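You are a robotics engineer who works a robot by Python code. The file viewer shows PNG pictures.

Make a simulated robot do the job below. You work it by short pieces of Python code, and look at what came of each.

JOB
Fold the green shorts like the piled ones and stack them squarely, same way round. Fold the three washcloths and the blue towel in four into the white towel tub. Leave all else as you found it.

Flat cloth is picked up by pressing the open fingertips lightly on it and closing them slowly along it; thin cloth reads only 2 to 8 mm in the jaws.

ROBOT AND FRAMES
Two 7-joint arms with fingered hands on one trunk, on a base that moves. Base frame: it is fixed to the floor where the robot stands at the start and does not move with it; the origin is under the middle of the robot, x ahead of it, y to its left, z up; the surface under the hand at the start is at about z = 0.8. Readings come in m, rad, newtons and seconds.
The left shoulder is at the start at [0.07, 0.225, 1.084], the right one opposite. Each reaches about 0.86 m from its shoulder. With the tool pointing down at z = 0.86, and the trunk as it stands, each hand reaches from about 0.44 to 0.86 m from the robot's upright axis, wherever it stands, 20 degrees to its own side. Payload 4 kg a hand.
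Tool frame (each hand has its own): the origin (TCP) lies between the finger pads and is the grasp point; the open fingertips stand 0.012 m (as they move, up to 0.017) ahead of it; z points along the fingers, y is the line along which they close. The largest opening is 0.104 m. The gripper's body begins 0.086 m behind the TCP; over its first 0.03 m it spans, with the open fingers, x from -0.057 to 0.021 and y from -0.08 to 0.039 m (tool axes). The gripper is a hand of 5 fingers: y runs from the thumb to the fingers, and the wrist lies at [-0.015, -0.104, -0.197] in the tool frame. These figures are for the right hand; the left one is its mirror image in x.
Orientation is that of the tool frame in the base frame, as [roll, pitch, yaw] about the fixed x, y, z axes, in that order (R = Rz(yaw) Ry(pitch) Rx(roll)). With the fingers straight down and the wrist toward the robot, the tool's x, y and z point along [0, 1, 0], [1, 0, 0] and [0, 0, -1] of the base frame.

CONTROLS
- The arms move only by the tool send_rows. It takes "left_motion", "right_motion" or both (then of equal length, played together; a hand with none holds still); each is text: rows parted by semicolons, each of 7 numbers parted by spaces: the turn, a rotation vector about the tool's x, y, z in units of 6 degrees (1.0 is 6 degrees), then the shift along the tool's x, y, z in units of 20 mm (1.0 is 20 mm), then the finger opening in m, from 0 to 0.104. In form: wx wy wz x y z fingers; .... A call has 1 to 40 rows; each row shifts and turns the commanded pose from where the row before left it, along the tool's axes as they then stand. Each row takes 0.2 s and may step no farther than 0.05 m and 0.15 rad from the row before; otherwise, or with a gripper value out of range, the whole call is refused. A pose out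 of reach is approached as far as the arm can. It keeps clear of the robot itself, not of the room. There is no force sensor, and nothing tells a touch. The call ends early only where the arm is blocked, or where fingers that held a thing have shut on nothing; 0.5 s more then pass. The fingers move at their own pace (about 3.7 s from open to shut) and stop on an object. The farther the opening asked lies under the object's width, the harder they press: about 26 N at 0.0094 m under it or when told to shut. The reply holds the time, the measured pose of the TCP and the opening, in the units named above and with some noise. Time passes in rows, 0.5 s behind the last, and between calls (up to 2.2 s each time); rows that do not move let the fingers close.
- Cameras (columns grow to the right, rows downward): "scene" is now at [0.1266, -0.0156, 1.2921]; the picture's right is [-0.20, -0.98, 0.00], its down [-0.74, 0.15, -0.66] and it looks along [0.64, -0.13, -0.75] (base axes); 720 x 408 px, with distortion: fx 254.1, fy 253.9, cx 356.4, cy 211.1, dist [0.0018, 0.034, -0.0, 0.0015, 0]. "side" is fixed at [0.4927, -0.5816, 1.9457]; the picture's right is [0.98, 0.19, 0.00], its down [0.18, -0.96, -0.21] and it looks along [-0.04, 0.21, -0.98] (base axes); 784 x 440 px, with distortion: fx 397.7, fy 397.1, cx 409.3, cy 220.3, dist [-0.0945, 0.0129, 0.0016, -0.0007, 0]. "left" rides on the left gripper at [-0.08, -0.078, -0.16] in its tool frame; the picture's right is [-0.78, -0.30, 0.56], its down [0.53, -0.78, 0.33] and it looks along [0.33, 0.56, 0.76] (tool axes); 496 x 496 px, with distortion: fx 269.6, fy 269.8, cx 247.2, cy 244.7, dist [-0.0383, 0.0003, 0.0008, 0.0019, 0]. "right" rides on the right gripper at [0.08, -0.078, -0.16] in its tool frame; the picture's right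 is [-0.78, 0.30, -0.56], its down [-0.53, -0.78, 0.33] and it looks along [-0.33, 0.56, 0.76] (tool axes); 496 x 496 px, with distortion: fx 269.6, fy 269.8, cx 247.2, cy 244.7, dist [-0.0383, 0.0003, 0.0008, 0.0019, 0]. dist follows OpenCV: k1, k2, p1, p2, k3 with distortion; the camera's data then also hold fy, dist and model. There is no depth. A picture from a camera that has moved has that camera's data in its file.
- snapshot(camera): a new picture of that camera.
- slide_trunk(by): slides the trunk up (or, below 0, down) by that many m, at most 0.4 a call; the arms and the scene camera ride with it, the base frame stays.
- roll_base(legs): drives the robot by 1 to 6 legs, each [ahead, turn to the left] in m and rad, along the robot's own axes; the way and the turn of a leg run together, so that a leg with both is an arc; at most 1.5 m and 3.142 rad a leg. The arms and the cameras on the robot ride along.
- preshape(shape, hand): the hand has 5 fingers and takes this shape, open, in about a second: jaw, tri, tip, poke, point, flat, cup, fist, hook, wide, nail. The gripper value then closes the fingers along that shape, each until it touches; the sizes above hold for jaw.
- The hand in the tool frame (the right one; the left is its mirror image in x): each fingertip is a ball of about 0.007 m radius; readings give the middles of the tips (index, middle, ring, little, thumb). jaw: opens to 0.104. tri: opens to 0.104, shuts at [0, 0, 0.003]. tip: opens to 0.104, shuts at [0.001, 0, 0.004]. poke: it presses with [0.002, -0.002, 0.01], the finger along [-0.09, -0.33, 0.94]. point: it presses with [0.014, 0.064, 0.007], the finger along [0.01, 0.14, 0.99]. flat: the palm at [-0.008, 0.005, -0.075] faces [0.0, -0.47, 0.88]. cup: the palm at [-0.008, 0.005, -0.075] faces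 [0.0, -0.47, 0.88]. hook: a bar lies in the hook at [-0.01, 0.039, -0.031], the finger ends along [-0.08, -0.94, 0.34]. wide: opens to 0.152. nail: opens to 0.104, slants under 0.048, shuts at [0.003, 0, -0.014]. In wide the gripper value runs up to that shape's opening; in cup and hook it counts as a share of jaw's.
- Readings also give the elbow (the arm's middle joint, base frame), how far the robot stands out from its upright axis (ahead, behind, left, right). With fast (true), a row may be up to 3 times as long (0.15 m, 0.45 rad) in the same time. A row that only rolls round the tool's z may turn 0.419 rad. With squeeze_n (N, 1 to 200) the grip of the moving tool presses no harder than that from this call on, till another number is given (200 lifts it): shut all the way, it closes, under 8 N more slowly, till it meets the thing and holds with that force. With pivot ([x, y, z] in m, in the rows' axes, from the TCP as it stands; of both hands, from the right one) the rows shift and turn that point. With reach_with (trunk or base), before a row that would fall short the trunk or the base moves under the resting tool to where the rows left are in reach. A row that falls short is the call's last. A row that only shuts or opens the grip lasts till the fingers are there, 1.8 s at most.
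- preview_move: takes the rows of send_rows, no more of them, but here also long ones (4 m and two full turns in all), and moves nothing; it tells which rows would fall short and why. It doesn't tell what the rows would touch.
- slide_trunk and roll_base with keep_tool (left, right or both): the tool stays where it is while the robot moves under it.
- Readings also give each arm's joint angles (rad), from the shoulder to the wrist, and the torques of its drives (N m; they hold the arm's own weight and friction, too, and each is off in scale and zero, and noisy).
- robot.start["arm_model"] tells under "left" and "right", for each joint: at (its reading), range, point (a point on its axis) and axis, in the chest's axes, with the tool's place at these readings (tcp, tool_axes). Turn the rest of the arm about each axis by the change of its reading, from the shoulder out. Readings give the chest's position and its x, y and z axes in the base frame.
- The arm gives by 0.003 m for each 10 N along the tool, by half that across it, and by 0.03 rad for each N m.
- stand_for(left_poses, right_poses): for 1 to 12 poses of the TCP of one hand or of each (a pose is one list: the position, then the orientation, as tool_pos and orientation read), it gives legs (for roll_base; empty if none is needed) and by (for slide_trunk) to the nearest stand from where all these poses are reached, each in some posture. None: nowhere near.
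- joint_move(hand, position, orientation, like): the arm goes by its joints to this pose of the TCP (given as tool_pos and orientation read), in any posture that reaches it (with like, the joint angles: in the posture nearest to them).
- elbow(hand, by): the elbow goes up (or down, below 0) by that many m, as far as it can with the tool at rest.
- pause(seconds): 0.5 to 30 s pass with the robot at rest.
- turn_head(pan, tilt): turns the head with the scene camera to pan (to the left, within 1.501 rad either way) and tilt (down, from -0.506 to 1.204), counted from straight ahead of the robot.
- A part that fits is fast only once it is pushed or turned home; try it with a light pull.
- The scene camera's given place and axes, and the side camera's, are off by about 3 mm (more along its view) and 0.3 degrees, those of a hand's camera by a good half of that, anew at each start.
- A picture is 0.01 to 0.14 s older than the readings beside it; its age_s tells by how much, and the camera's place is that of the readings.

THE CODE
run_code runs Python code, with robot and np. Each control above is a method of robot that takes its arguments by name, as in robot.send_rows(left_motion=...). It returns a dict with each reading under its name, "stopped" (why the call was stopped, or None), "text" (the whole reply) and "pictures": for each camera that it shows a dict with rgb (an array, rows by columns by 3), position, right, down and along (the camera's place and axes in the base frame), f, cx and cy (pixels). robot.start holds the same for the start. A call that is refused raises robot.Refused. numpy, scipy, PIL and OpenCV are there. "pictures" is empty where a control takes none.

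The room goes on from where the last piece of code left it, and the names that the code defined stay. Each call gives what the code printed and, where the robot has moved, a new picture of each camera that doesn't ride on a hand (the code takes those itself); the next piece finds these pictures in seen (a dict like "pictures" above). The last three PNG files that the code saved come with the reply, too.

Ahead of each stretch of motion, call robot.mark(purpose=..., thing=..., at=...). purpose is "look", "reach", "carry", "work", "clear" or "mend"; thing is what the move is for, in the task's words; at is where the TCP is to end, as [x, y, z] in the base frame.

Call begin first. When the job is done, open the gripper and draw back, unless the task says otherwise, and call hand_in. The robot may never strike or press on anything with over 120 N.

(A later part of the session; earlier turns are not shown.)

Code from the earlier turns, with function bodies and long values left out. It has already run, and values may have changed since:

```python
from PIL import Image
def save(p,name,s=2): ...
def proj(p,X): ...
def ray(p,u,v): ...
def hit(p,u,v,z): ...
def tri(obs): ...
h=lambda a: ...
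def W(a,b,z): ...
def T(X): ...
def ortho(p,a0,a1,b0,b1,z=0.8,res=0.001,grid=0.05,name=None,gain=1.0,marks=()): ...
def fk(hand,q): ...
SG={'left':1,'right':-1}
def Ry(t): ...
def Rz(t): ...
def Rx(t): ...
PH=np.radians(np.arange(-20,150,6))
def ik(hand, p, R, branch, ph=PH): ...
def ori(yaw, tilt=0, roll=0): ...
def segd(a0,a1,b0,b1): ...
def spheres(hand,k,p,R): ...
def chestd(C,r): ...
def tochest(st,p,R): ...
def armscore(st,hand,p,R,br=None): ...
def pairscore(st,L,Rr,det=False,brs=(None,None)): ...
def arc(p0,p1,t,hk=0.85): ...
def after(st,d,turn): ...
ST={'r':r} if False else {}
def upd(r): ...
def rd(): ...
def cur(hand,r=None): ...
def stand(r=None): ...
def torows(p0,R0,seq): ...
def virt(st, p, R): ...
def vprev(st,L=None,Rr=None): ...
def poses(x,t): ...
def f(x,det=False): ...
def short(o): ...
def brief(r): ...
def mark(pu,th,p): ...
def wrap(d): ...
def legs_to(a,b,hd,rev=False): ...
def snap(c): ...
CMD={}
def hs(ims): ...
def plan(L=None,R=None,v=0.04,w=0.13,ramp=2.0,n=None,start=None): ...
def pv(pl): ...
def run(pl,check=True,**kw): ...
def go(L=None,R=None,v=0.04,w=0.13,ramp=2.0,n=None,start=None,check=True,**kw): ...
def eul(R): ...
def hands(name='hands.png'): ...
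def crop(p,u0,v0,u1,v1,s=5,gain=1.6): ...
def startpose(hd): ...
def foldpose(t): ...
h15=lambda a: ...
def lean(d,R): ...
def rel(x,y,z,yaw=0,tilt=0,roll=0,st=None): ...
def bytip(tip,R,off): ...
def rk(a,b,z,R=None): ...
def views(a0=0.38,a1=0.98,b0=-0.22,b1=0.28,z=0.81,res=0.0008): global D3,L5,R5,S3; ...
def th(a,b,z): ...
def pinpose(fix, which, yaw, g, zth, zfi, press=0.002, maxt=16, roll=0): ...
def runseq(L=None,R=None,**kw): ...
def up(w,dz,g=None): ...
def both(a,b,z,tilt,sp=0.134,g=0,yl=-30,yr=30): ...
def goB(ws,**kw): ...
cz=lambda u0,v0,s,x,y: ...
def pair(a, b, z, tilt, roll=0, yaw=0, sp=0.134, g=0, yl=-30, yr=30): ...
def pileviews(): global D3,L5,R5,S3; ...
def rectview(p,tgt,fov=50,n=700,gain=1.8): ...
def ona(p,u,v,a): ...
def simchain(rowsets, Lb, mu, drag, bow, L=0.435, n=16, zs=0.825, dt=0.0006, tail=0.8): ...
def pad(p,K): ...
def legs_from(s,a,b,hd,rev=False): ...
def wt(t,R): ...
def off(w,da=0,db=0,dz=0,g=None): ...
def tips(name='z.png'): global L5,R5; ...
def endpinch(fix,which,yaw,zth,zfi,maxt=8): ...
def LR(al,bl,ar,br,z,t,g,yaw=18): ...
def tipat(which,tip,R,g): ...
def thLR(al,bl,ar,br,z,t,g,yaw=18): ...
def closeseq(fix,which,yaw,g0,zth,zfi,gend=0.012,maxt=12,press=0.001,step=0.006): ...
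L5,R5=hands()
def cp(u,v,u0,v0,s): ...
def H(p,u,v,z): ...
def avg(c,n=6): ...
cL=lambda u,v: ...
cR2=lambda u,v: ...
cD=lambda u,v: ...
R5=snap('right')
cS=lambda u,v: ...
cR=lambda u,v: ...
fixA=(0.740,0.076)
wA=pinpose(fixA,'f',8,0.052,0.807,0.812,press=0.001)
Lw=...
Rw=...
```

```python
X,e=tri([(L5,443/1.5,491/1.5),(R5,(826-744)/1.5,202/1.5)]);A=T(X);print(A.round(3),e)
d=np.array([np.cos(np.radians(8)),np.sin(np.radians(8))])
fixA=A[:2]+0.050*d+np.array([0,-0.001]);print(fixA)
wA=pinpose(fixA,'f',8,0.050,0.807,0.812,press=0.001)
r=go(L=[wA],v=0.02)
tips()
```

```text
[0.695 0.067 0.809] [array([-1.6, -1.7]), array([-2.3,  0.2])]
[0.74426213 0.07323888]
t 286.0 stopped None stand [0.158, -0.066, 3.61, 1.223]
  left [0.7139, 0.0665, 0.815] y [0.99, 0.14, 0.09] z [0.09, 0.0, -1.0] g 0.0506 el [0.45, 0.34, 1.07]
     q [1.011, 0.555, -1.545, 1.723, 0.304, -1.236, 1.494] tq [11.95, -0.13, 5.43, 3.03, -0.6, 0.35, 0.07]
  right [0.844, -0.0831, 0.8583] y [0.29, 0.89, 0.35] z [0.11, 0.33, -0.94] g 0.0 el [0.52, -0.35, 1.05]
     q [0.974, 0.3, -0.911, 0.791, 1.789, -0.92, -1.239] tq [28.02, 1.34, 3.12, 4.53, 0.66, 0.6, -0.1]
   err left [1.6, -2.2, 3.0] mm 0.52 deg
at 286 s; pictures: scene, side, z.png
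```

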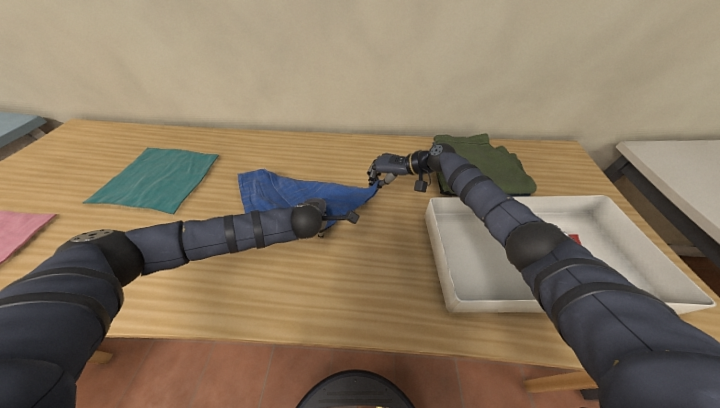

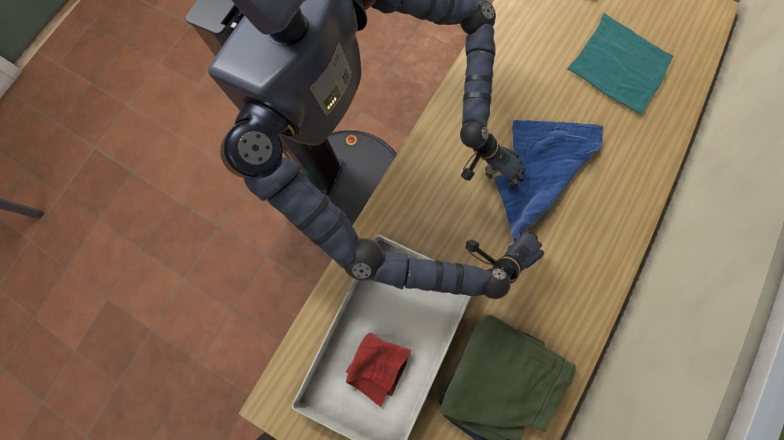

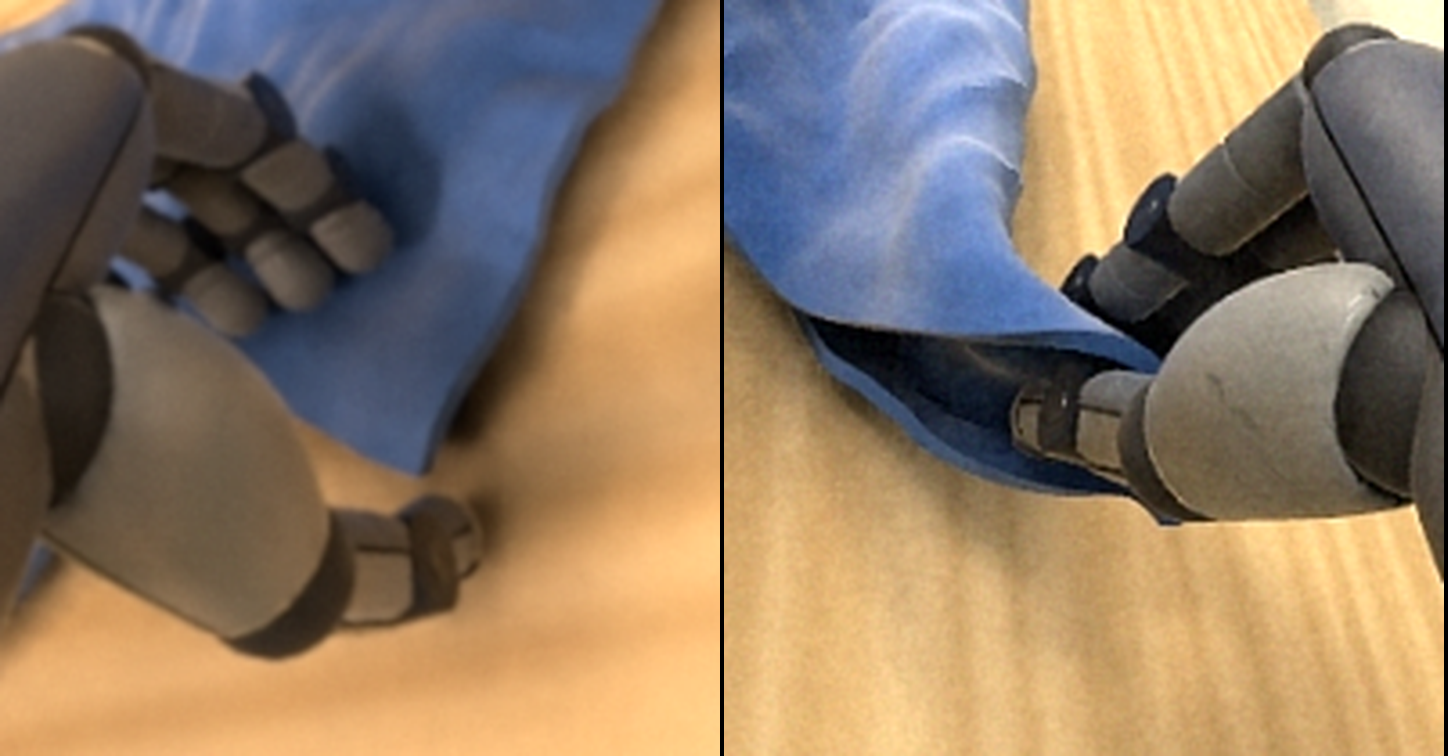

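```python
s=closeseq(fixA,'f',8,0.050,0.807,0.814,gend=0.010,maxt=18,press=0.001)
r=runseq(L=s,squeeze_n=14);print(r['left_fingertips'])
tips()
```

```text
t 288.0 stopped None stand [0.159, -0.066, 3.61, 1.223]
  left [0.733, 0.07, 0.8156] y [0.94, 0.13, 0.31] z [0.31, 0.04, -0.95] g 0.0164 el [0.44, 0.33, 1.05]
     q [0.948, 0.552, -1.573, 1.719, -0.014, -1.225, 1.62] tq [13.96, 0.45, 6.78, 4.18, -1.26, 0.02, 0.05]
  right [0.8447, -0.0832, 0.8576] y [0.29, 0.89, 0.35] z [0.11, 0.33, -0.94] g 0.0 el [0.52, -0.35, 1.05]
     q [0.976, 0.3, -0.911, 0.792, 1.789, -0.92, -1.237] tq [28.18, 1.55, 3.47, 4.91, 0.69, 0.61, -0.14]
   err left [1.3, -1.5, 0.5] mm 0.25 deg
[[-0.0058, 0.0131, 0.0037], [0.0107, 0.013, 0.0017], [0.0265, 0.0112, -0.0003], [0.0433, 0.0123, -0.012], [-0.0004, -0.0043, -0.0007]]
at 288 s; pictures: scene, side, z.png
```

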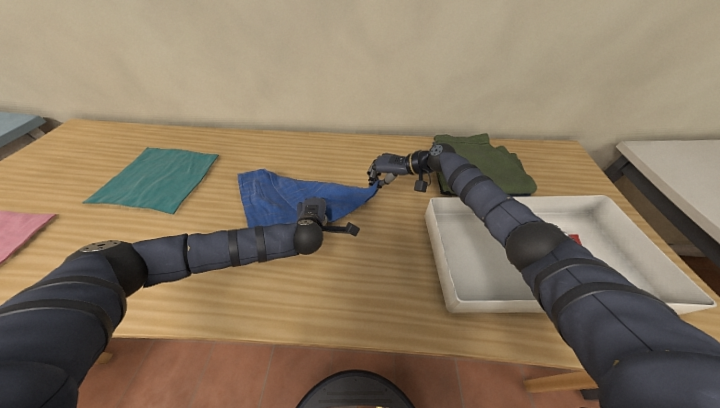

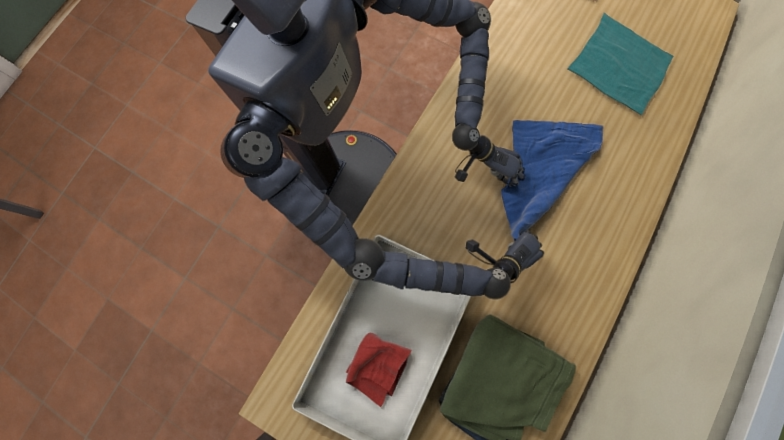

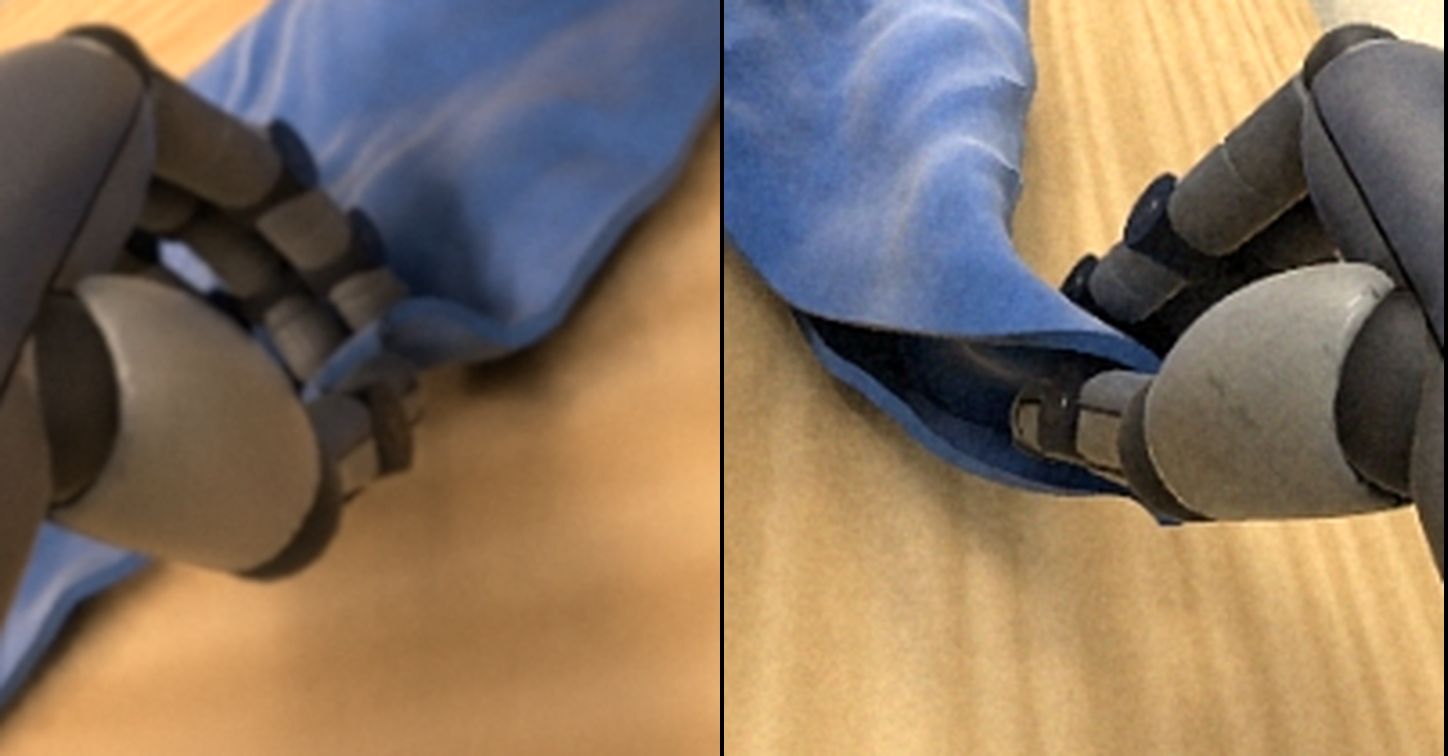

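```python
pl=CMD['left'][0]
Lw=[(pl+[0,0.002,0.03],ori(6,16),0.0),((0.725,0.10,0.98),ori(-5,15,-10),0.0),((0.69,0.125,1.13),ori(-15,22,-20),0.0),((0.65,0.135,1.26),ori(-18,30,-25),0.0)]
Rw=[((0.835,-0.085,0.875),ori(68,20),0.0),((0.77,-0.09,0.98),ori(48,18),0.0),((0.70,-0.078,1.13),ori(30,25),0.0),((0.65,-0.072,1.26),ori(22,35,5),0.0)]
print([round(float(pairscore(stand(),(np.array(l[0]),l[1]),(np.array(q[0]),q[1]))),3) for l,q in zip(Lw,Rw)])
print(pv(plan(Lw,Rw)))
```

```text
[0.086, 0.099, 0.066, 0.04]
(14, ['every row is in reach'])
at 288 s; pictures: scene, side
```

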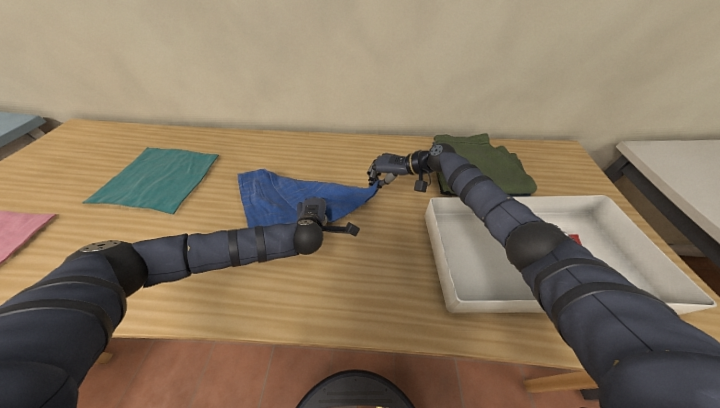

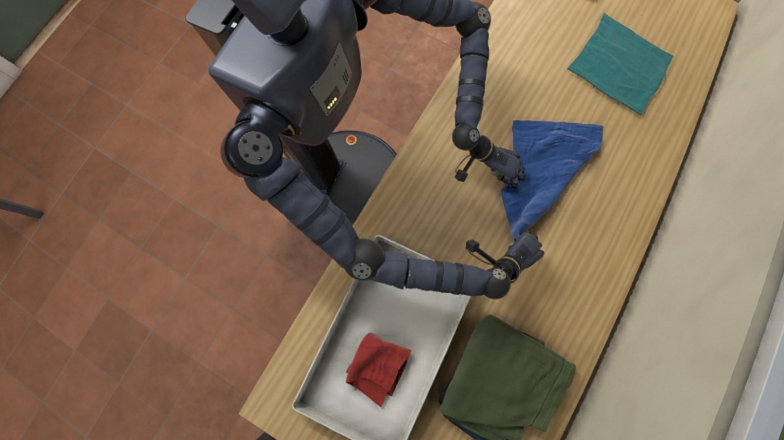

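```python
mark('work','blue towel',(0.65,0.135,1.26))
r=go(L=Lw,R=Rw,v=0.035,w=0.12);print(r['left_fingertips'],r['right_fingertips'])
hands()
```

```text
t 291.7 stopped None stand [0.159, -0.066, 3.61, 1.222]
  left [0.6502, 0.1348, 1.2603] y [0.82, -0.27, 0.5] z [0.3, -0.54, -0.78] g 0.0084 el [0.3, 0.48, 1.24]
     q [1.669, 1.288, -1.208, 2.124, 1.627, -0.716, 0.614] tq [8.57, -0.59, 7.78, -0.86, -0.53, 1.32, 0.08]
  right [0.6496, -0.0723, 1.2599] y [0.76, 0.31, 0.57] z [0.49, 0.3, -0.82] g 0.0 el [0.54, -0.42, 1.18]
     q [1.377, 0.527, -0.801, 2.314, 0.696, -1.637, 1.04] tq [20.89, 2.3, 4.34, -2.11, -0.68, 1.01, -0.16]
   err left [0.2, -0.2, 0.3] mm 0.13 deg
   err right [-0.4, -0.3, -0.1] mm 0.36 deg
[[-0.0048, 0.0118, 0.0043], [0.0111, 0.0095, 0.0034], [0.027, 0.0056, 0.0002], [0.0426, 0.0068, -0.0125], [-0.0025, -0.0035, 0.0006]] [[0.0044, 0.0056, 0.005], [-0.0123, 0.0031, 0.0044], [-0.0283, -0.0005, -0.0005], [-0.042, 0.0021, -0.0121], [-0.0001, -0.0084, 0.0034]]
at 292 s; pictures: scene, side, hands.png
```

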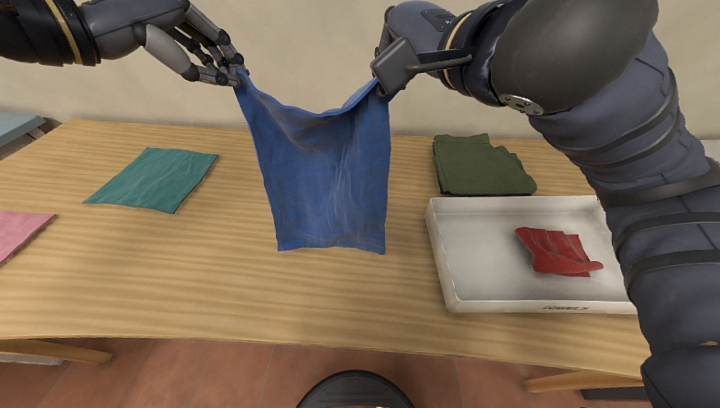

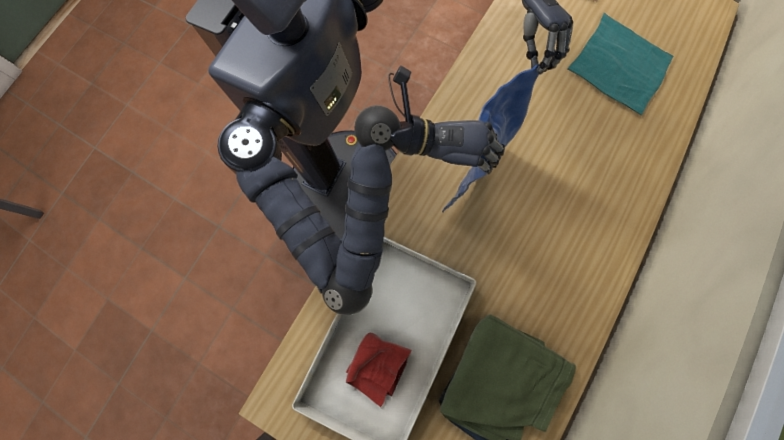

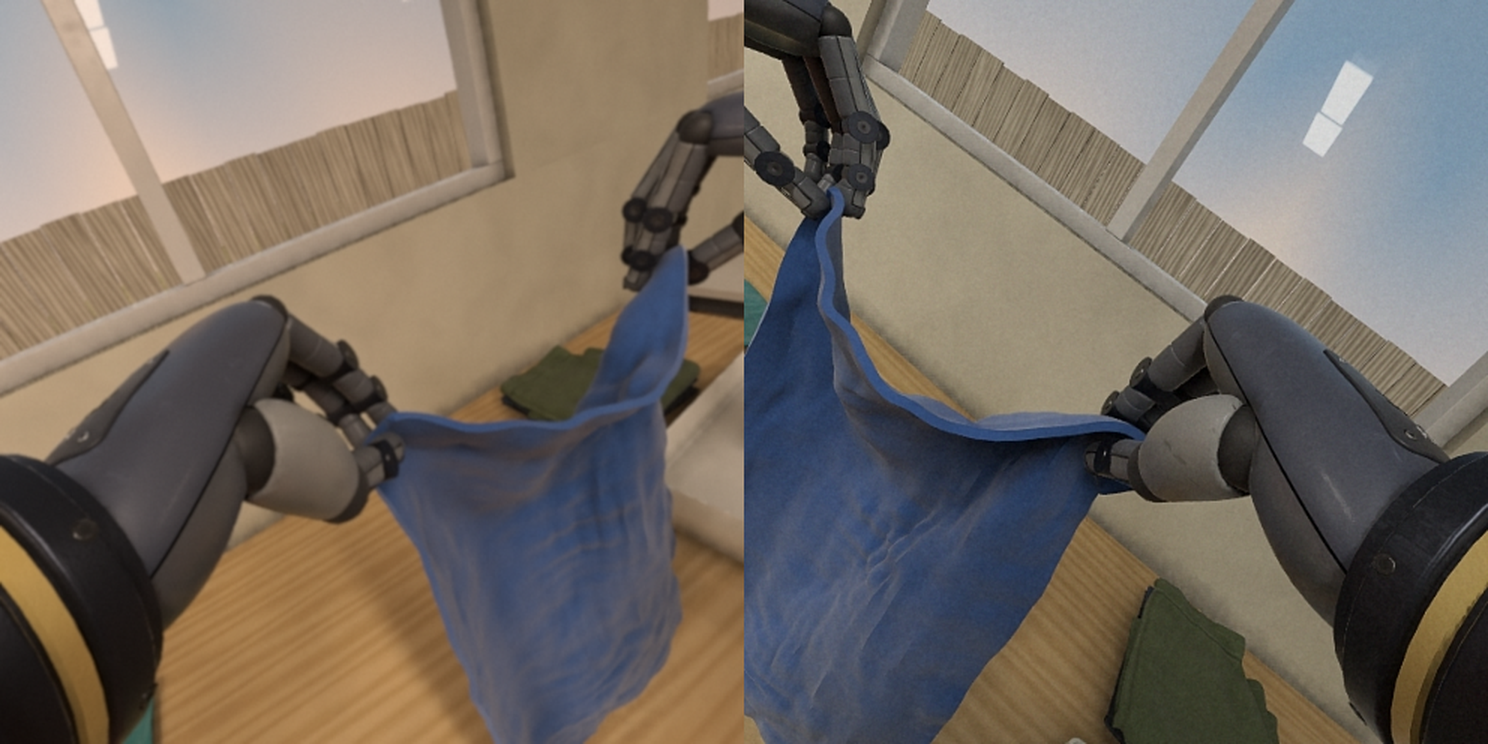

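```python
S6=avg('scene',2);D6=avg('side',2);L6=avg('left',2);R6=avg('right',2)
X,e=tri([(S6,384.5,254),(D6,442.5,211)]);print('BR',T(X).round(3),e)
for z in(0.81,0.83,0.85):print(z,H(S6,278.5,250.5,z),H(S6,384.5,254,z))
# hem: scene pixels, matched to the right camera's hem curve
hemR=np.array([(836,192),(824,235),(824,275),(828,310),(850,340),(870,375),(905,402),(950,428),(1000,437),(1050,430),(1100,422),(1140,435)],float);hemR=(hemR-[744,0])/1.5
from scipy.interpolate import interp1d
hr=interp1d(np.arange(len(hemR)),hemR,axis=0)(np.linspace(0,len(hemR)-1,200))
pts=[]
for u,v in[(245,74),(256,90),(270,97),(283,106),(300,108),(318,114),(340,110),(352,98),(365,87),(374,80)]:
    c=[(np.abs(np.array(tri([(S6,u,v),(R6,*q)])[1])).sum(),T(tri([(S6,u,v),(R6,*q)])[0])) for q in hr];c.sort(key=lambda x:x[0]);pts.append(c[0][1]);print(round(c[0][0],1),c[0][1].round(3))
pts=np.array([cur('left')[0]]+pts+[cur('right')[0]]);print(np.linalg.norm(np.diff(pts,axis=0),axis=1).round(3),np.linalg.norm(np.diff(pts,axis=0),axis=1).sum())
Image.fromarray(hs([crop(S6,200,40,420,270,3.6,1.5),crop(L6,200,240,320,360,5,1.6),crop(R6,20,90,120,190,5,2)])).save('c1.png')
```

```text
BR [ 0.606 -0.112  0.845] [array([0.5, 0.4]), array([ 0.5, -0.3])]
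0.81 [0.619 0.178 0.81 ] [ 0.627 -0.114  0.81 ]
0.83 [0.609 0.17  0.83 ] [ 0.616 -0.112  0.83 ]
0.85 [0.598 0.163 0.85 ] [ 0.604 -0.11   0.85 ]
0.4 [0.654 0.124 1.262]
0.4 [0.646 0.112 1.244]
0.4 [0.628 0.086 1.243]
0.0 [0.619 0.067 1.236]
0.4 [0.608 0.04  1.24 ]
0.1 [0.619 0.018 1.225]
0.2 [ 0.613 -0.015  1.236]
0.1 [ 0.558 -0.036  1.283]
0.1 [ 0.526 -0.051  1.311]
0.0 [ 0.514 -0.059  1.323]
[0.011 0.023 0.031 0.022 0.03  0.028 0.035 0.075 0.045 0.019 0.15 ] 0.47104067740484823
at 295 s; pictures: c1.png
```

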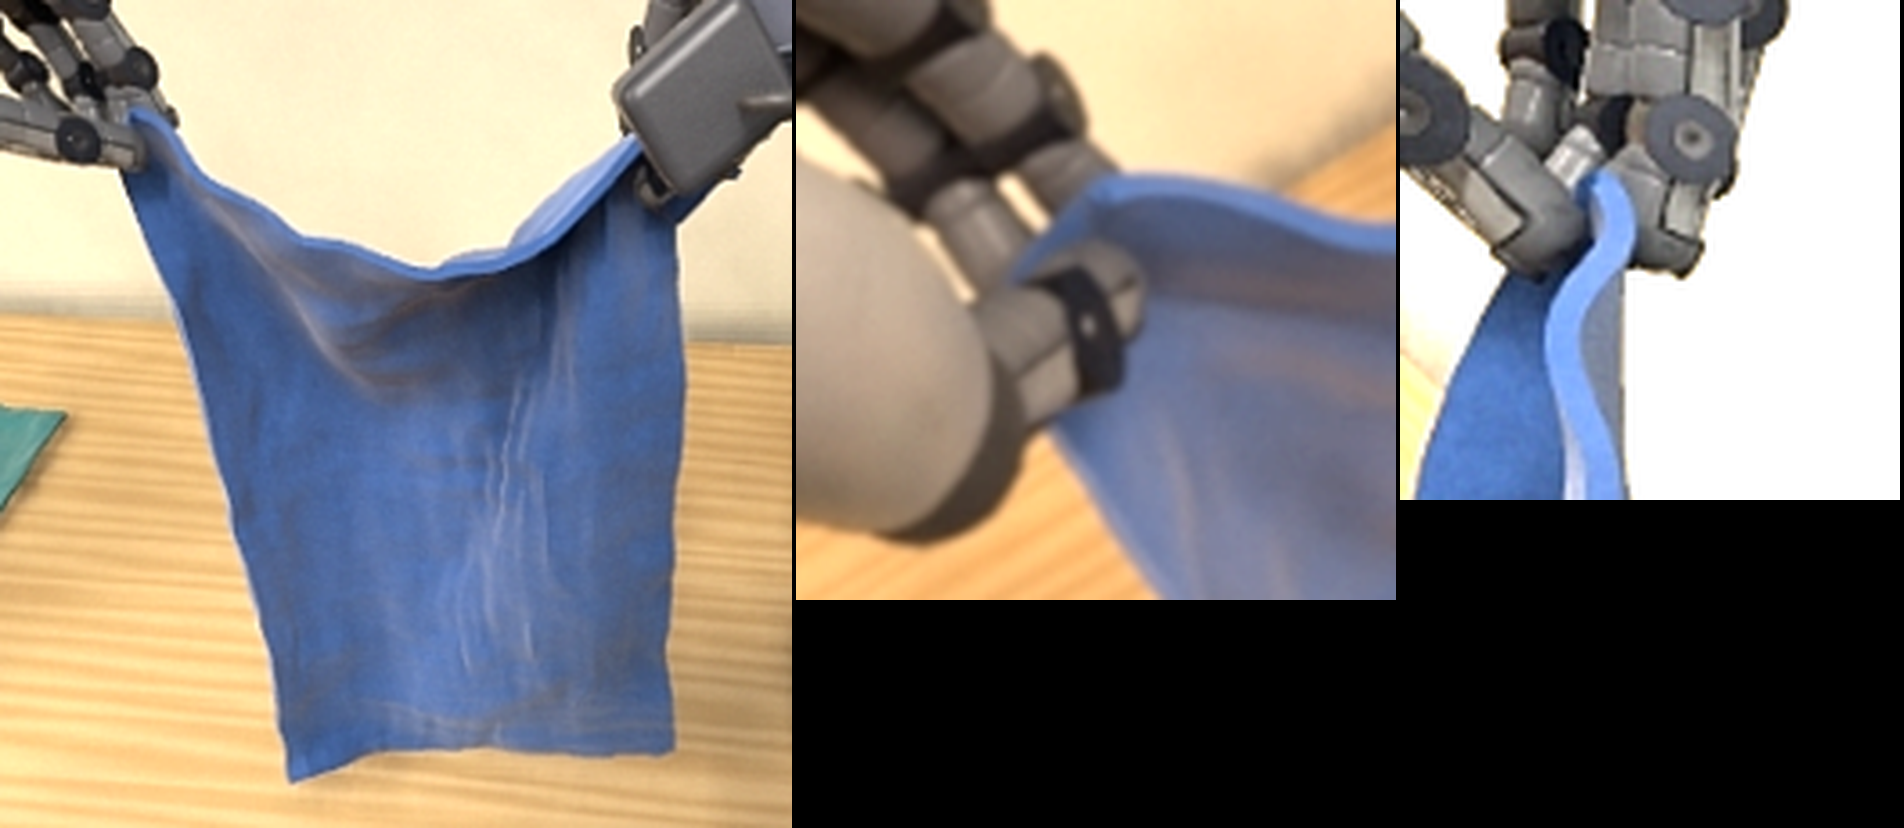

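```python
def BL(a,z,t=25,bl=0.150,br=-0.088,g=0.0,da=0.0): return [((a+da,bl,z),wt(t,ori(-18,0,-22)),g),((a,br,z),wt(t,ori(20,0,0)),g)]
ws=[BL(0.655,1.243,33),BL(0.705,1.19,30),BL(0.785,1.105,26),BL(0.878,1.0,22)]
print([round(float(pairscore(stand(),(np.array(l[0]),l[1]),(np.array(q[0]),q[1]))),3) for l,q in ws])
mark('work','blue towel',(0.878,0.15,1.0))
r=goB(ws,v=0.028,w=0.1,ramp=3)
views(0.5,1.0,-0.25,0.3,0.805,0.0008)
```

```text
[0.046, 0.067, 0.104, 0.089]
t 298.7 stopped None stand [0.159, -0.066, 3.61, 1.222]
  left [0.8796, 0.1488, 1.001] y [0.88, -0.31, 0.36] z [0.24, -0.36, -0.9] g 0.0084 el [0.46, 0.38, 1.16]
     q [1.3, 0.707, -1.367, 1.22, 1.641, -0.497, -0.028] tq [17.13, 1.05, 7.57, 2.15, -0.33, 1.11, 0.12]
  right [0.8778, -0.0877, 0.9992] y [0.87, 0.34, 0.35] z [0.38, -0.0, -0.93] g 0.0 el [0.54, -0.39, 1.1]
     q [1.159, 0.421, -1.178, 1.464, 0.415, -1.018, 0.766] tq [27.38, 1.88, 5.86, 3.55, -0.67, 0.9, 0.02]
   err left [1.6, -1.2, 1.0] mm 0.51 deg
   err right [-0.2, 0.3, -0.8] mm 0.15 deg
at 300 s; pictures: scene, side, hands.png, o1.png
```

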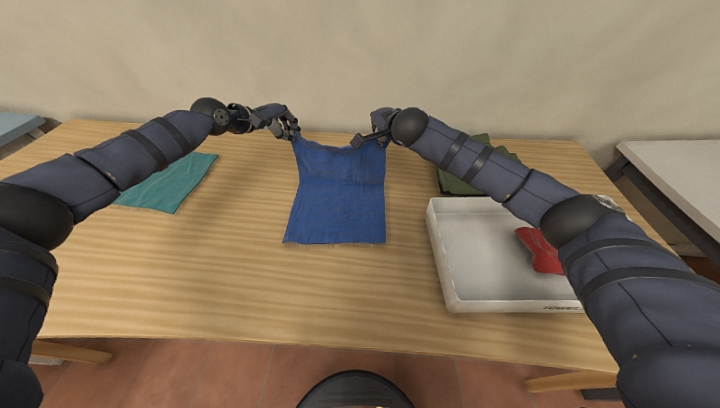

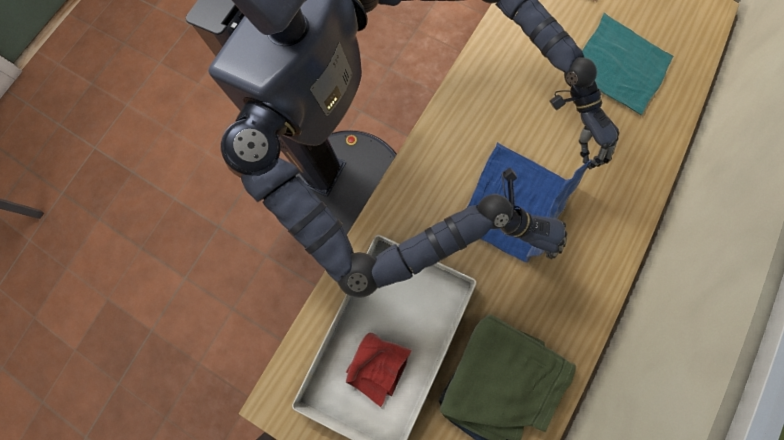

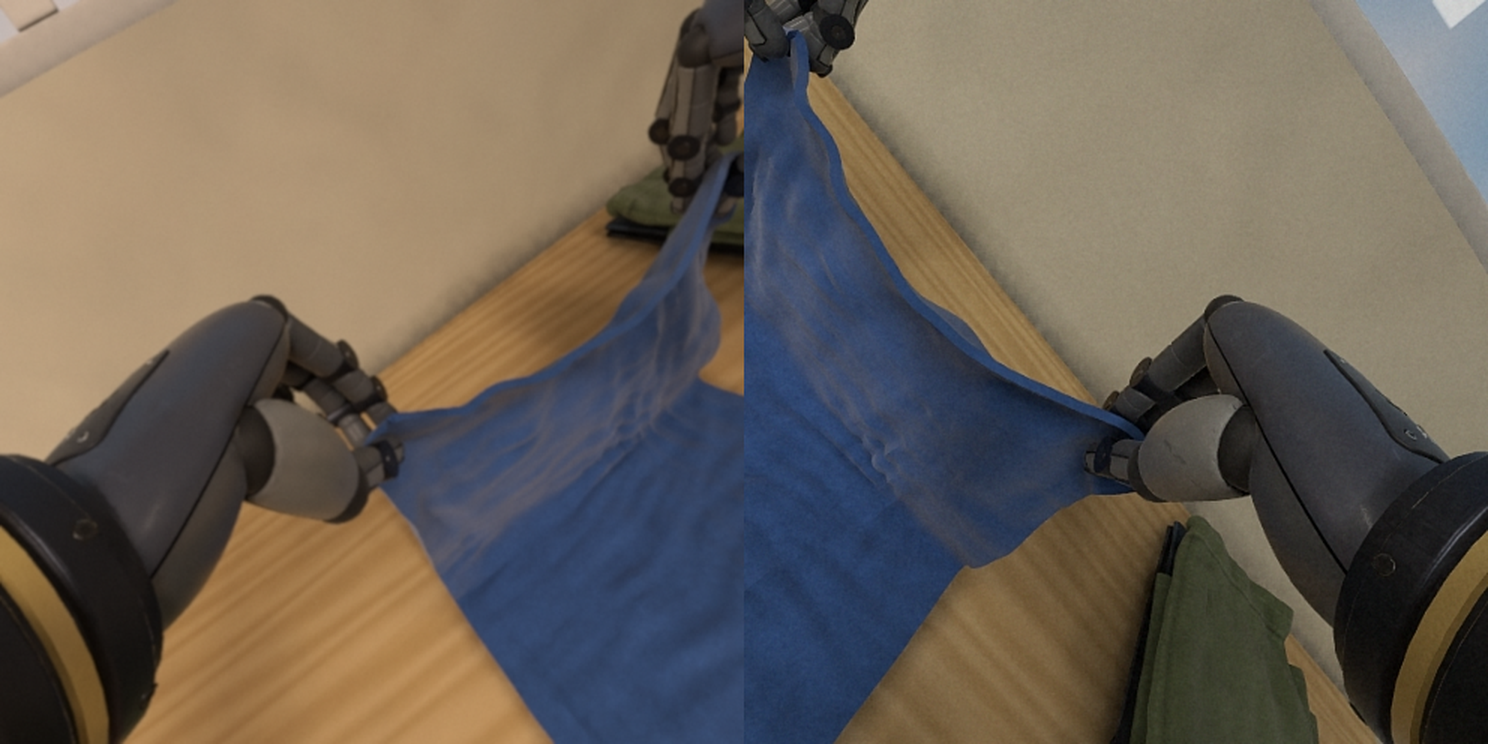

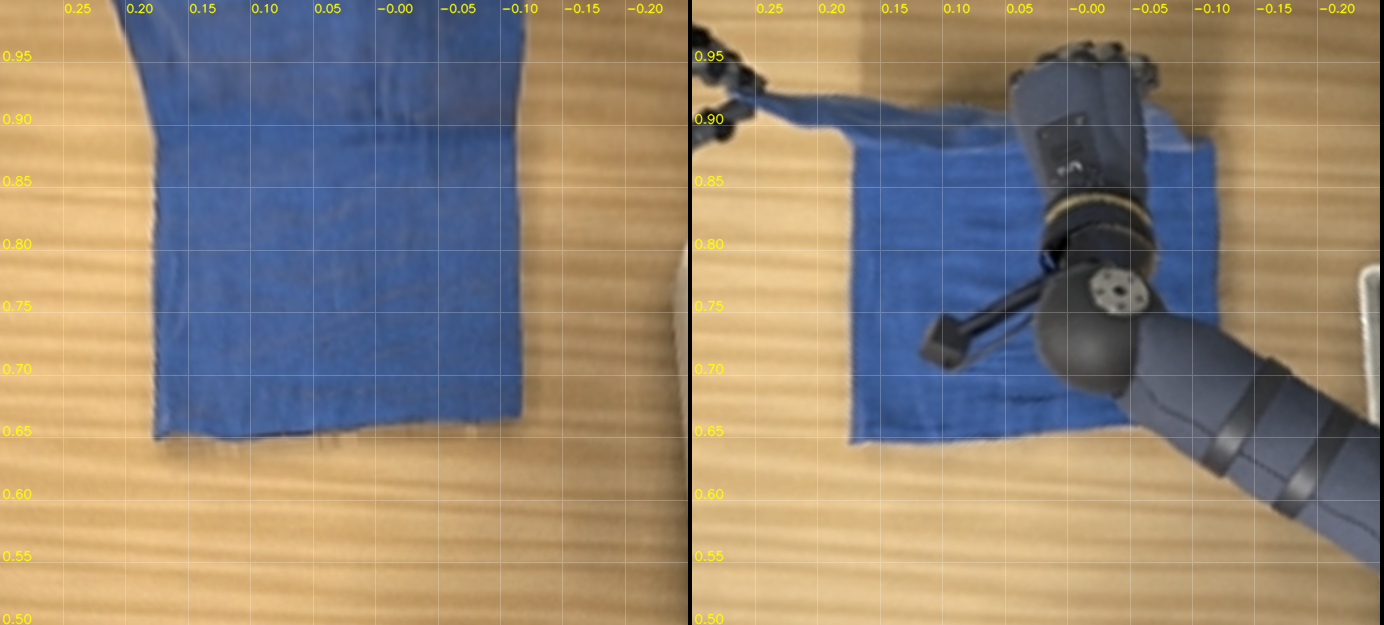

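```python
RIM=np.array([(0.78,-0.239),(0.819,-0.738),(0.528,-0.758),(0.491,-0.267),(0.78,-0.239)])
RP=np.vstack([np.linspace(RIM[i],RIM[i+1],30) for i in range(4)]);RP=np.c_[RP,np.full(len(RP),0.875)]
def fromchest(st,C):
    return C@Rz(np.radians(st[2])).T+np.array([st[0],st[1],st[3]])
def envclear(hand,p,R,st=None,show=(0,20,40,60,80)):
    st=st or stand();x=armscore(st,hand,np.array(p),R)
    if x is None: return None
    sc,C,rad,k=x;el=fromchest(st,k['el']);w=fromchest(st,k['w'][None])[0];cam=np.array(p)+R@np.array([-0.08*SG[hand],-0.078,-0.16])
    out=[]
    for a in show:
        i=np.argmin(abs(np.degrees(PH)-a));F=np.vstack([np.linspace(el[i],w,15),np.linspace(w,np.array(p)+R@np.array([0,-0.02,-0.09]),5)])
        d=np.linalg.norm(F[:,None]-RP[None],axis=-1).min()-0.047
        dt=np.hypot(np.maximum(0.392-F[:,0],0),F[:,2]-0.80).min()-0.05
        out.append((a,round(float(d),3),round(float(dt),3)))
    return out,'cam',round(float(np.linalg.norm(RP-cam,axis=1).min()-0.03),3),round(float(cam[2]-0.83),3)
def swivel(hand):
    st=stand();p,R=cur(hand);k=armscore(st,hand,p,R)[3];el=fromchest(st,k['el']);return round(float(np.degrees(PH[np.argmin(np.linalg.norm(el-T(ST['r'][hand+'_elbow']),axis=1))])))
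print(swivel('left'),swivel('right'))
def BL2(a,z,t,g=0.0,f=1.0): return BL(a+0.014*f,z,t,bl=0.150+0.006*f,br=-0.087,g=g,da=-0.028*f)
ws=[BL2(0.80,0.975,28,f=0.5),BL2(0.73,0.915,35),BL2(0.685,0.855,40),BL2(0.675,0.830,41)]
for l,q in ws: print(round(float(pairscore(stand(),(np.array(l[0]),l[1]),(np.array(q[0]),q[1]))),3),envclear('right',q[0],q[1]));print('    ',envclear('left',l[0],l[1]))
print(pv(plan([w[0] for w in ws],[w[1] for w in ws])))
```

```text
82 64
0.098 ([(0, 0.074, 0.083), (20, 0.052, 0.099), (40, 0.07, 0.136), (60, 0.118, 0.189), (80, 0.179, 0.196)], 'cam', 0.258, 0.239)
     ([(0, 0.417, 0.092), (20, 0.417, 0.109), (40, 0.417, 0.144), (60, 0.417, 0.194), (80, 0.417, 0.195)], 'cam', 0.439, 0.266)
0.098 ([(0, 0.083, 0.08), (20, 0.055, 0.072), (40, 0.061, 0.098), (60, 0.086, 0.128), (80, 0.123, 0.128)], 'cam', 0.217, 0.158)
     ([(0, 0.408, 0.084), (20, 0.408, 0.102), (40, 0.408, 0.125), (60, 0.408, 0.128), (80, 0.408, 0.128)], 'cam', 0.419, 0.186)
0.092 ([(0, 0.077, 0.062), (20, 0.051, 0.062), (40, 0.04, 0.062), (60, 0.042, 0.062), (80, 0.063, 0.062)], 'cam', 0.198, 0.083)
     ([(0, 0.402, 0.063), (20, 0.402, 0.063), (40, 0.402, 0.063), (60, 0.402, 0.063), (80, 0.402, 0.063)], 'cam', 0.406, 0.111)
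0.089 ([(0, 0.073, 0.036), (20, 0.049, 0.036), (40, 0.032, 0.036), (60, 0.027, 0.036), (80, 0.043, 0.036)], 'cam', 0.196, 0.055)
     ([(0, 0.402, 0.037), (20, 0.402, 0.037), (40, 0.402, 0.037), (60, 0.402, 0.037), (80, 0.402, 0.037)], 'cam', 0.404, 0.083)
(10, ['every row is in reach'])
at 300 s; pictures: scene, side
```

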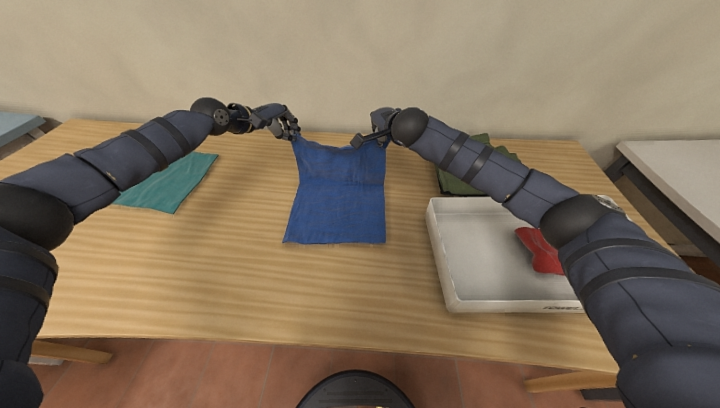

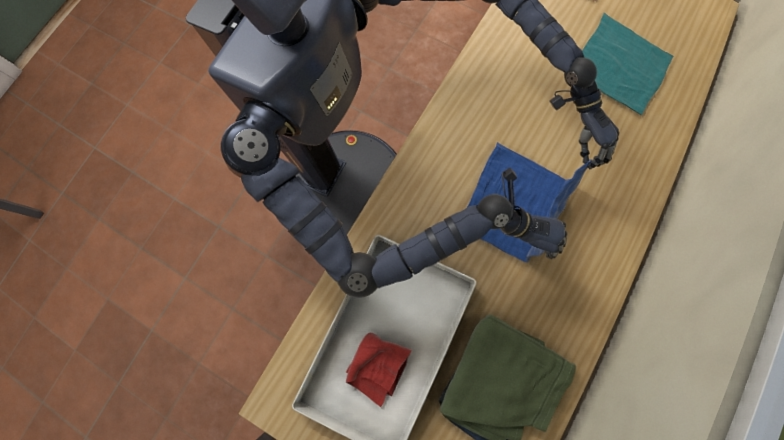

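```python
for i,(yw,t) in enumerate([(18,28),(15,35),(12,40),(12,41)]): ws[i][1]=(ws[i][1][0],wt(t,ori(yw)),0.0)
print(envclear('right',ws[-1][1][0],ws[-1][1][1]),pairscore(stand(),(np.array(ws[-1][0][0]),ws[-1][0][1]),(np.array(ws[-1][1][0]),ws[-1][1][1])))
mark('work','blue towel',(0.675,0.156,0.83))
r=goB(ws,v=0.025,w=0.1,ramp=3)
views(0.55,0.95,-0.2,0.28,0.81,0.0007)
```

```text
([(0, 0.082, 0.035), (20, 0.055, 0.035), (40, 0.036, 0.035), (60, 0.028, 0.035), (80, 0.045, 0.035)], 'cam', 0.209, 0.06) 0.08289813083510494
t 303.2 stopped None stand [0.159, -0.066, 3.61, 1.223]
  left [0.663, 0.1549, 0.83] y [0.71, -0.31, 0.63] z [0.52, -0.36, -0.77] g 0.0048 el [0.23, 0.41, 1.0]
     q [0.044, 0.86, -0.597, 1.806, 0.091, -0.014, 0.738] tq [6.95, 8.16, 5.46, 5.81, -0.43, 1.01, 0.06]
  right [0.6891, -0.0877, 0.8298] y [0.74, 0.21, 0.64] z [0.65, 0.0, -0.76] g 0.0 el [0.41, -0.42, 0.97]
     q [0.555, 0.511, -1.412, 1.82, -0.752, -1.215, 1.494] tq [15.96, 2.96, 3.46, 5.73, -0.78, 0.31, -0.02]
   err left [2.0, -1.1, 0.0] mm 0.3 deg
   err right [0.1, -0.7, -0.2] mm 0.13 deg
at 303 s; pictures: scene, side, hands.png, o1.png
```

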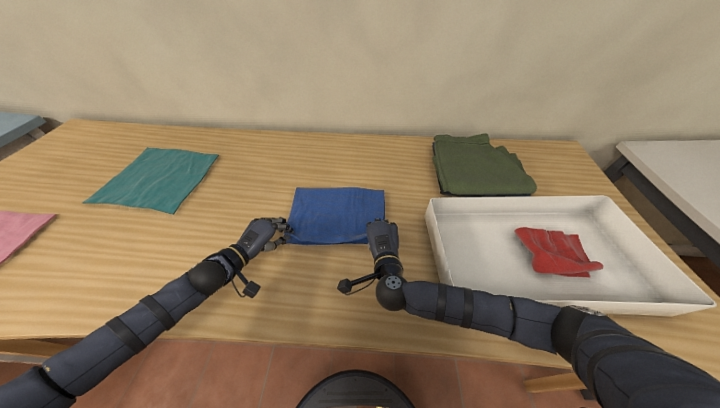

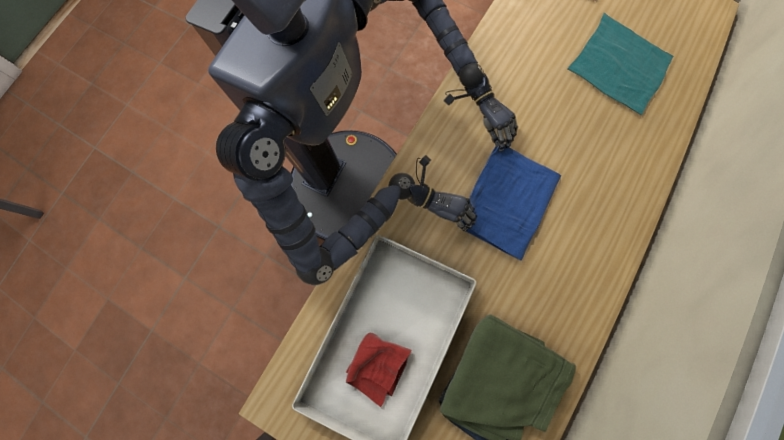

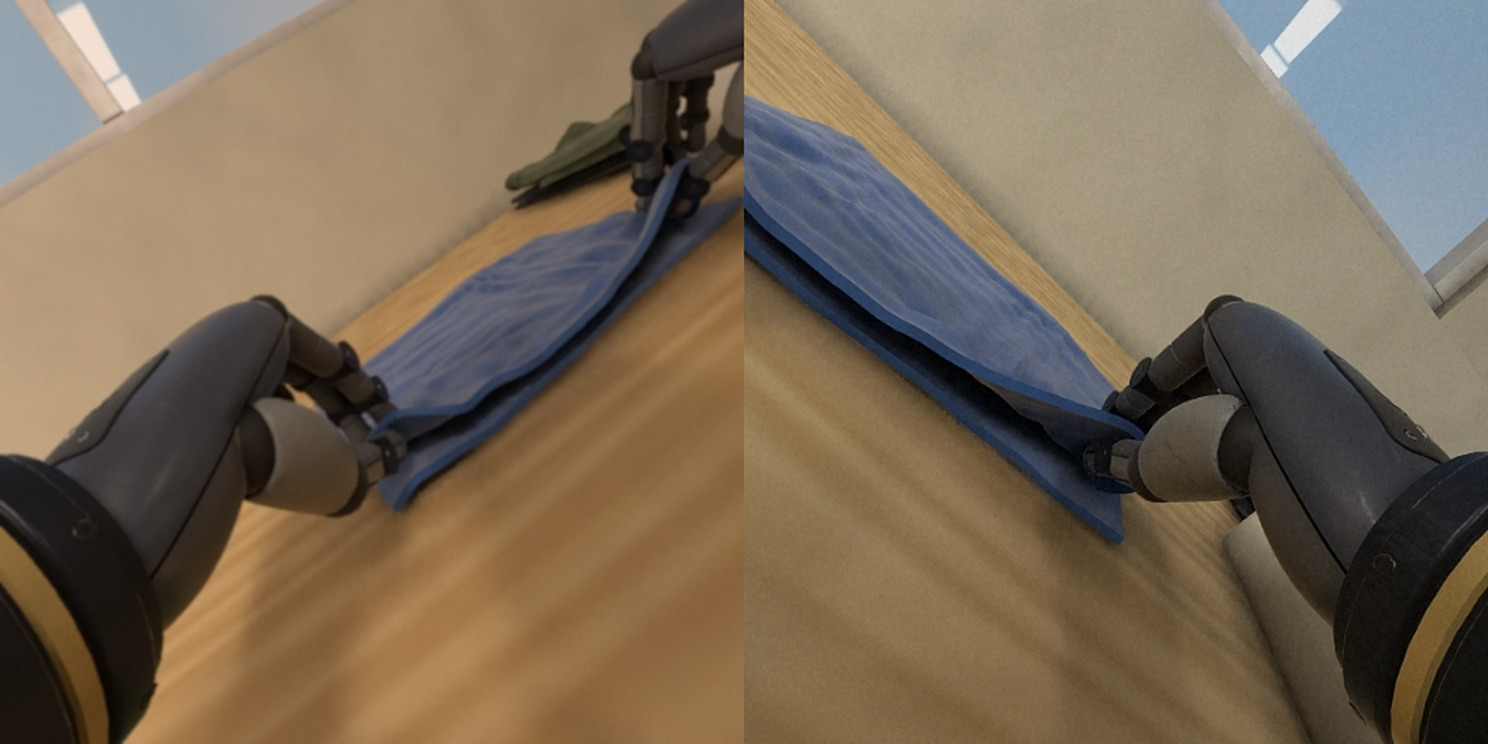

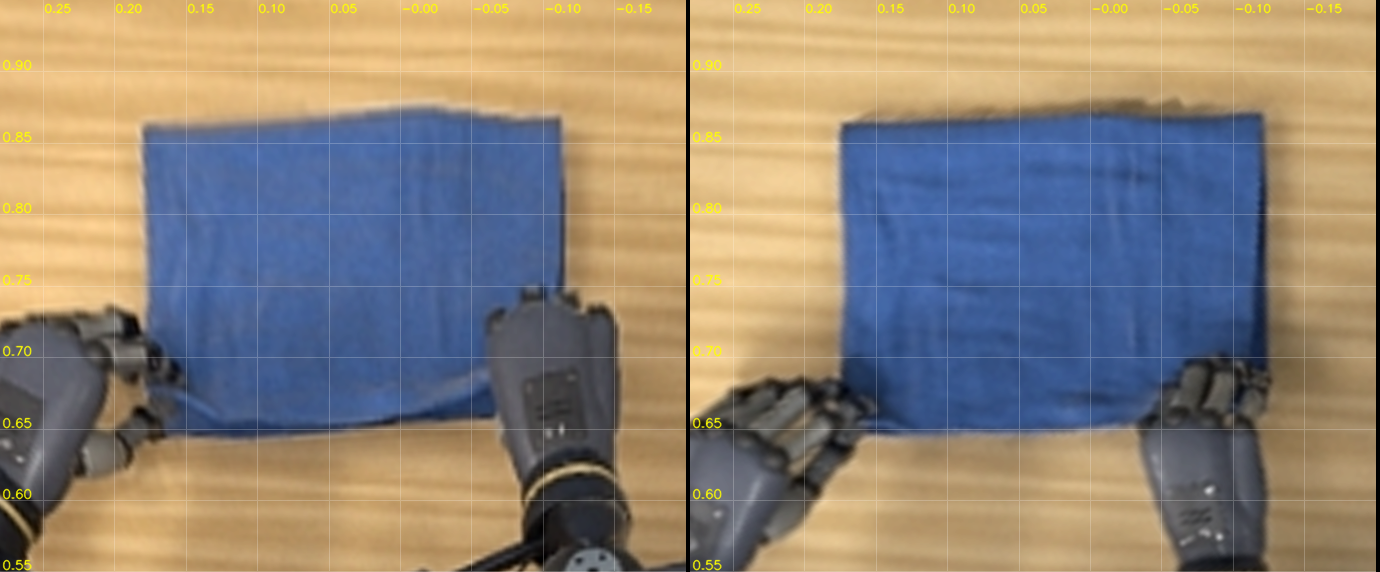

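```python
def F2(an,af,b,z,t=0,rot=0,yl=-82,yr=80,w=0,g=0.0):
    # facing hands: left far, right near; t>0: fingertips swing toward +b
    c=np.array([(an+af)/2,b,z]);Q=Rz(np.radians(rot));h=np.array([(af-an)/2,0,0])
    return [(c+Q@h,Q@lean(t,wt(w,ori(yl))),g),(c-Q@h,Q@lean(t,wt(w,ori(yr))),g)]
PS=[F2(0.69,0.825,-0.09,0.815),F2(0.66,0.795,-0.12,1.05,0,0,w=5),F2(0.62,0.755,-0.22,1.15,0,2,w=12),F2(0.57,0.705,-0.44,1.13,0,4,w=12),F2(0.57,0.705,-0.44,1.06,0,4,w=5),F2(0.56,0.695,-0.29,0.93,0,4),F2(0.565,0.70,-0.41,0.845,32,4)]
res=[]
for a in(0.18,0.22,0.26,0.29):
  for b in(-0.08,-0.12,-0.16):
    for hd in(-15,-25,-35):
      for z in(1.22,1.3):
        st=(a,b,hd,z);sc=[round(float(pairscore(st,l[:2],q[:2])),3) for l,q in PS];res.append((min(sc),st,sc))
res.sort(key=lambda x:-x[0])
for x in res[:14]:print(x)
```

```text
(0.019, (0.26, -0.12, -25, 1.22), [0.022, 0.028, 0.019, 0.019, 0.028, 0.035, 0.027])
(0.019, (0.29, -0.12, -25, 1.22), [0.027, 0.028, 0.019, 0.019, 0.028, 0.035, 0.027])
(0.016, (0.29, -0.08, -35, 1.22), [0.016, 0.028, 0.019, 0.019, 0.028, 0.035, 0.035])
(0.016, (0.29, -0.16, -15, 1.22), [0.035, 0.028, 0.019, 0.019, 0.028, 0.03, 0.016])
(0.016, (0.29, -0.16, -25, 1.22), [0.016, 0.028, 0.019, 0.019, 0.028, 0.035, 0.035])
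(0.015, (0.22, -0.12, -25, 1.22), [0.015, 0.028, 0.019, 0.019, 0.028, 0.035, 0.025])
(0.015, (0.26, -0.16, -15, 1.22), [0.034, 0.028, 0.019, 0.019, 0.028, 0.035, 0.015])
(0.014, (0.29, -0.12, -25, 1.3), [0.014, 0.028, 0.019, 0.019, 0.028, 0.035, 0.015])
(0.012, (0.22, -0.16, -15, 1.22), [0.028, 0.028, 0.019, 0.019, 0.028, 0.035, 0.012])
(0.012, (0.26, -0.16, -25, 1.22), [0.012, 0.028, 0.019, 0.019, 0.028, 0.035, 0.035])
(0.012, (0.29, -0.08, -25, 1.22), [0.035, 0.028, 0.019, 0.019, 0.028, 0.035, 0.012])
(0.011, (0.26, -0.08, -25, 1.22), [0.034, 0.028, 0.019, 0.019, 0.028, 0.035, 0.011])
(0.011, (0.26, -0.08, -35, 1.22), [0.011, 0.028, 0.019, 0.019, 0.028, 0.035, 0.035])
(0.008, (0.26, -0.12, -25, 1.3), [0.008, 0.028, 0.019, 0.019, 0.028, 0.035, 0.014])
at 303 s; pictures: none, as the robot has not moved
```

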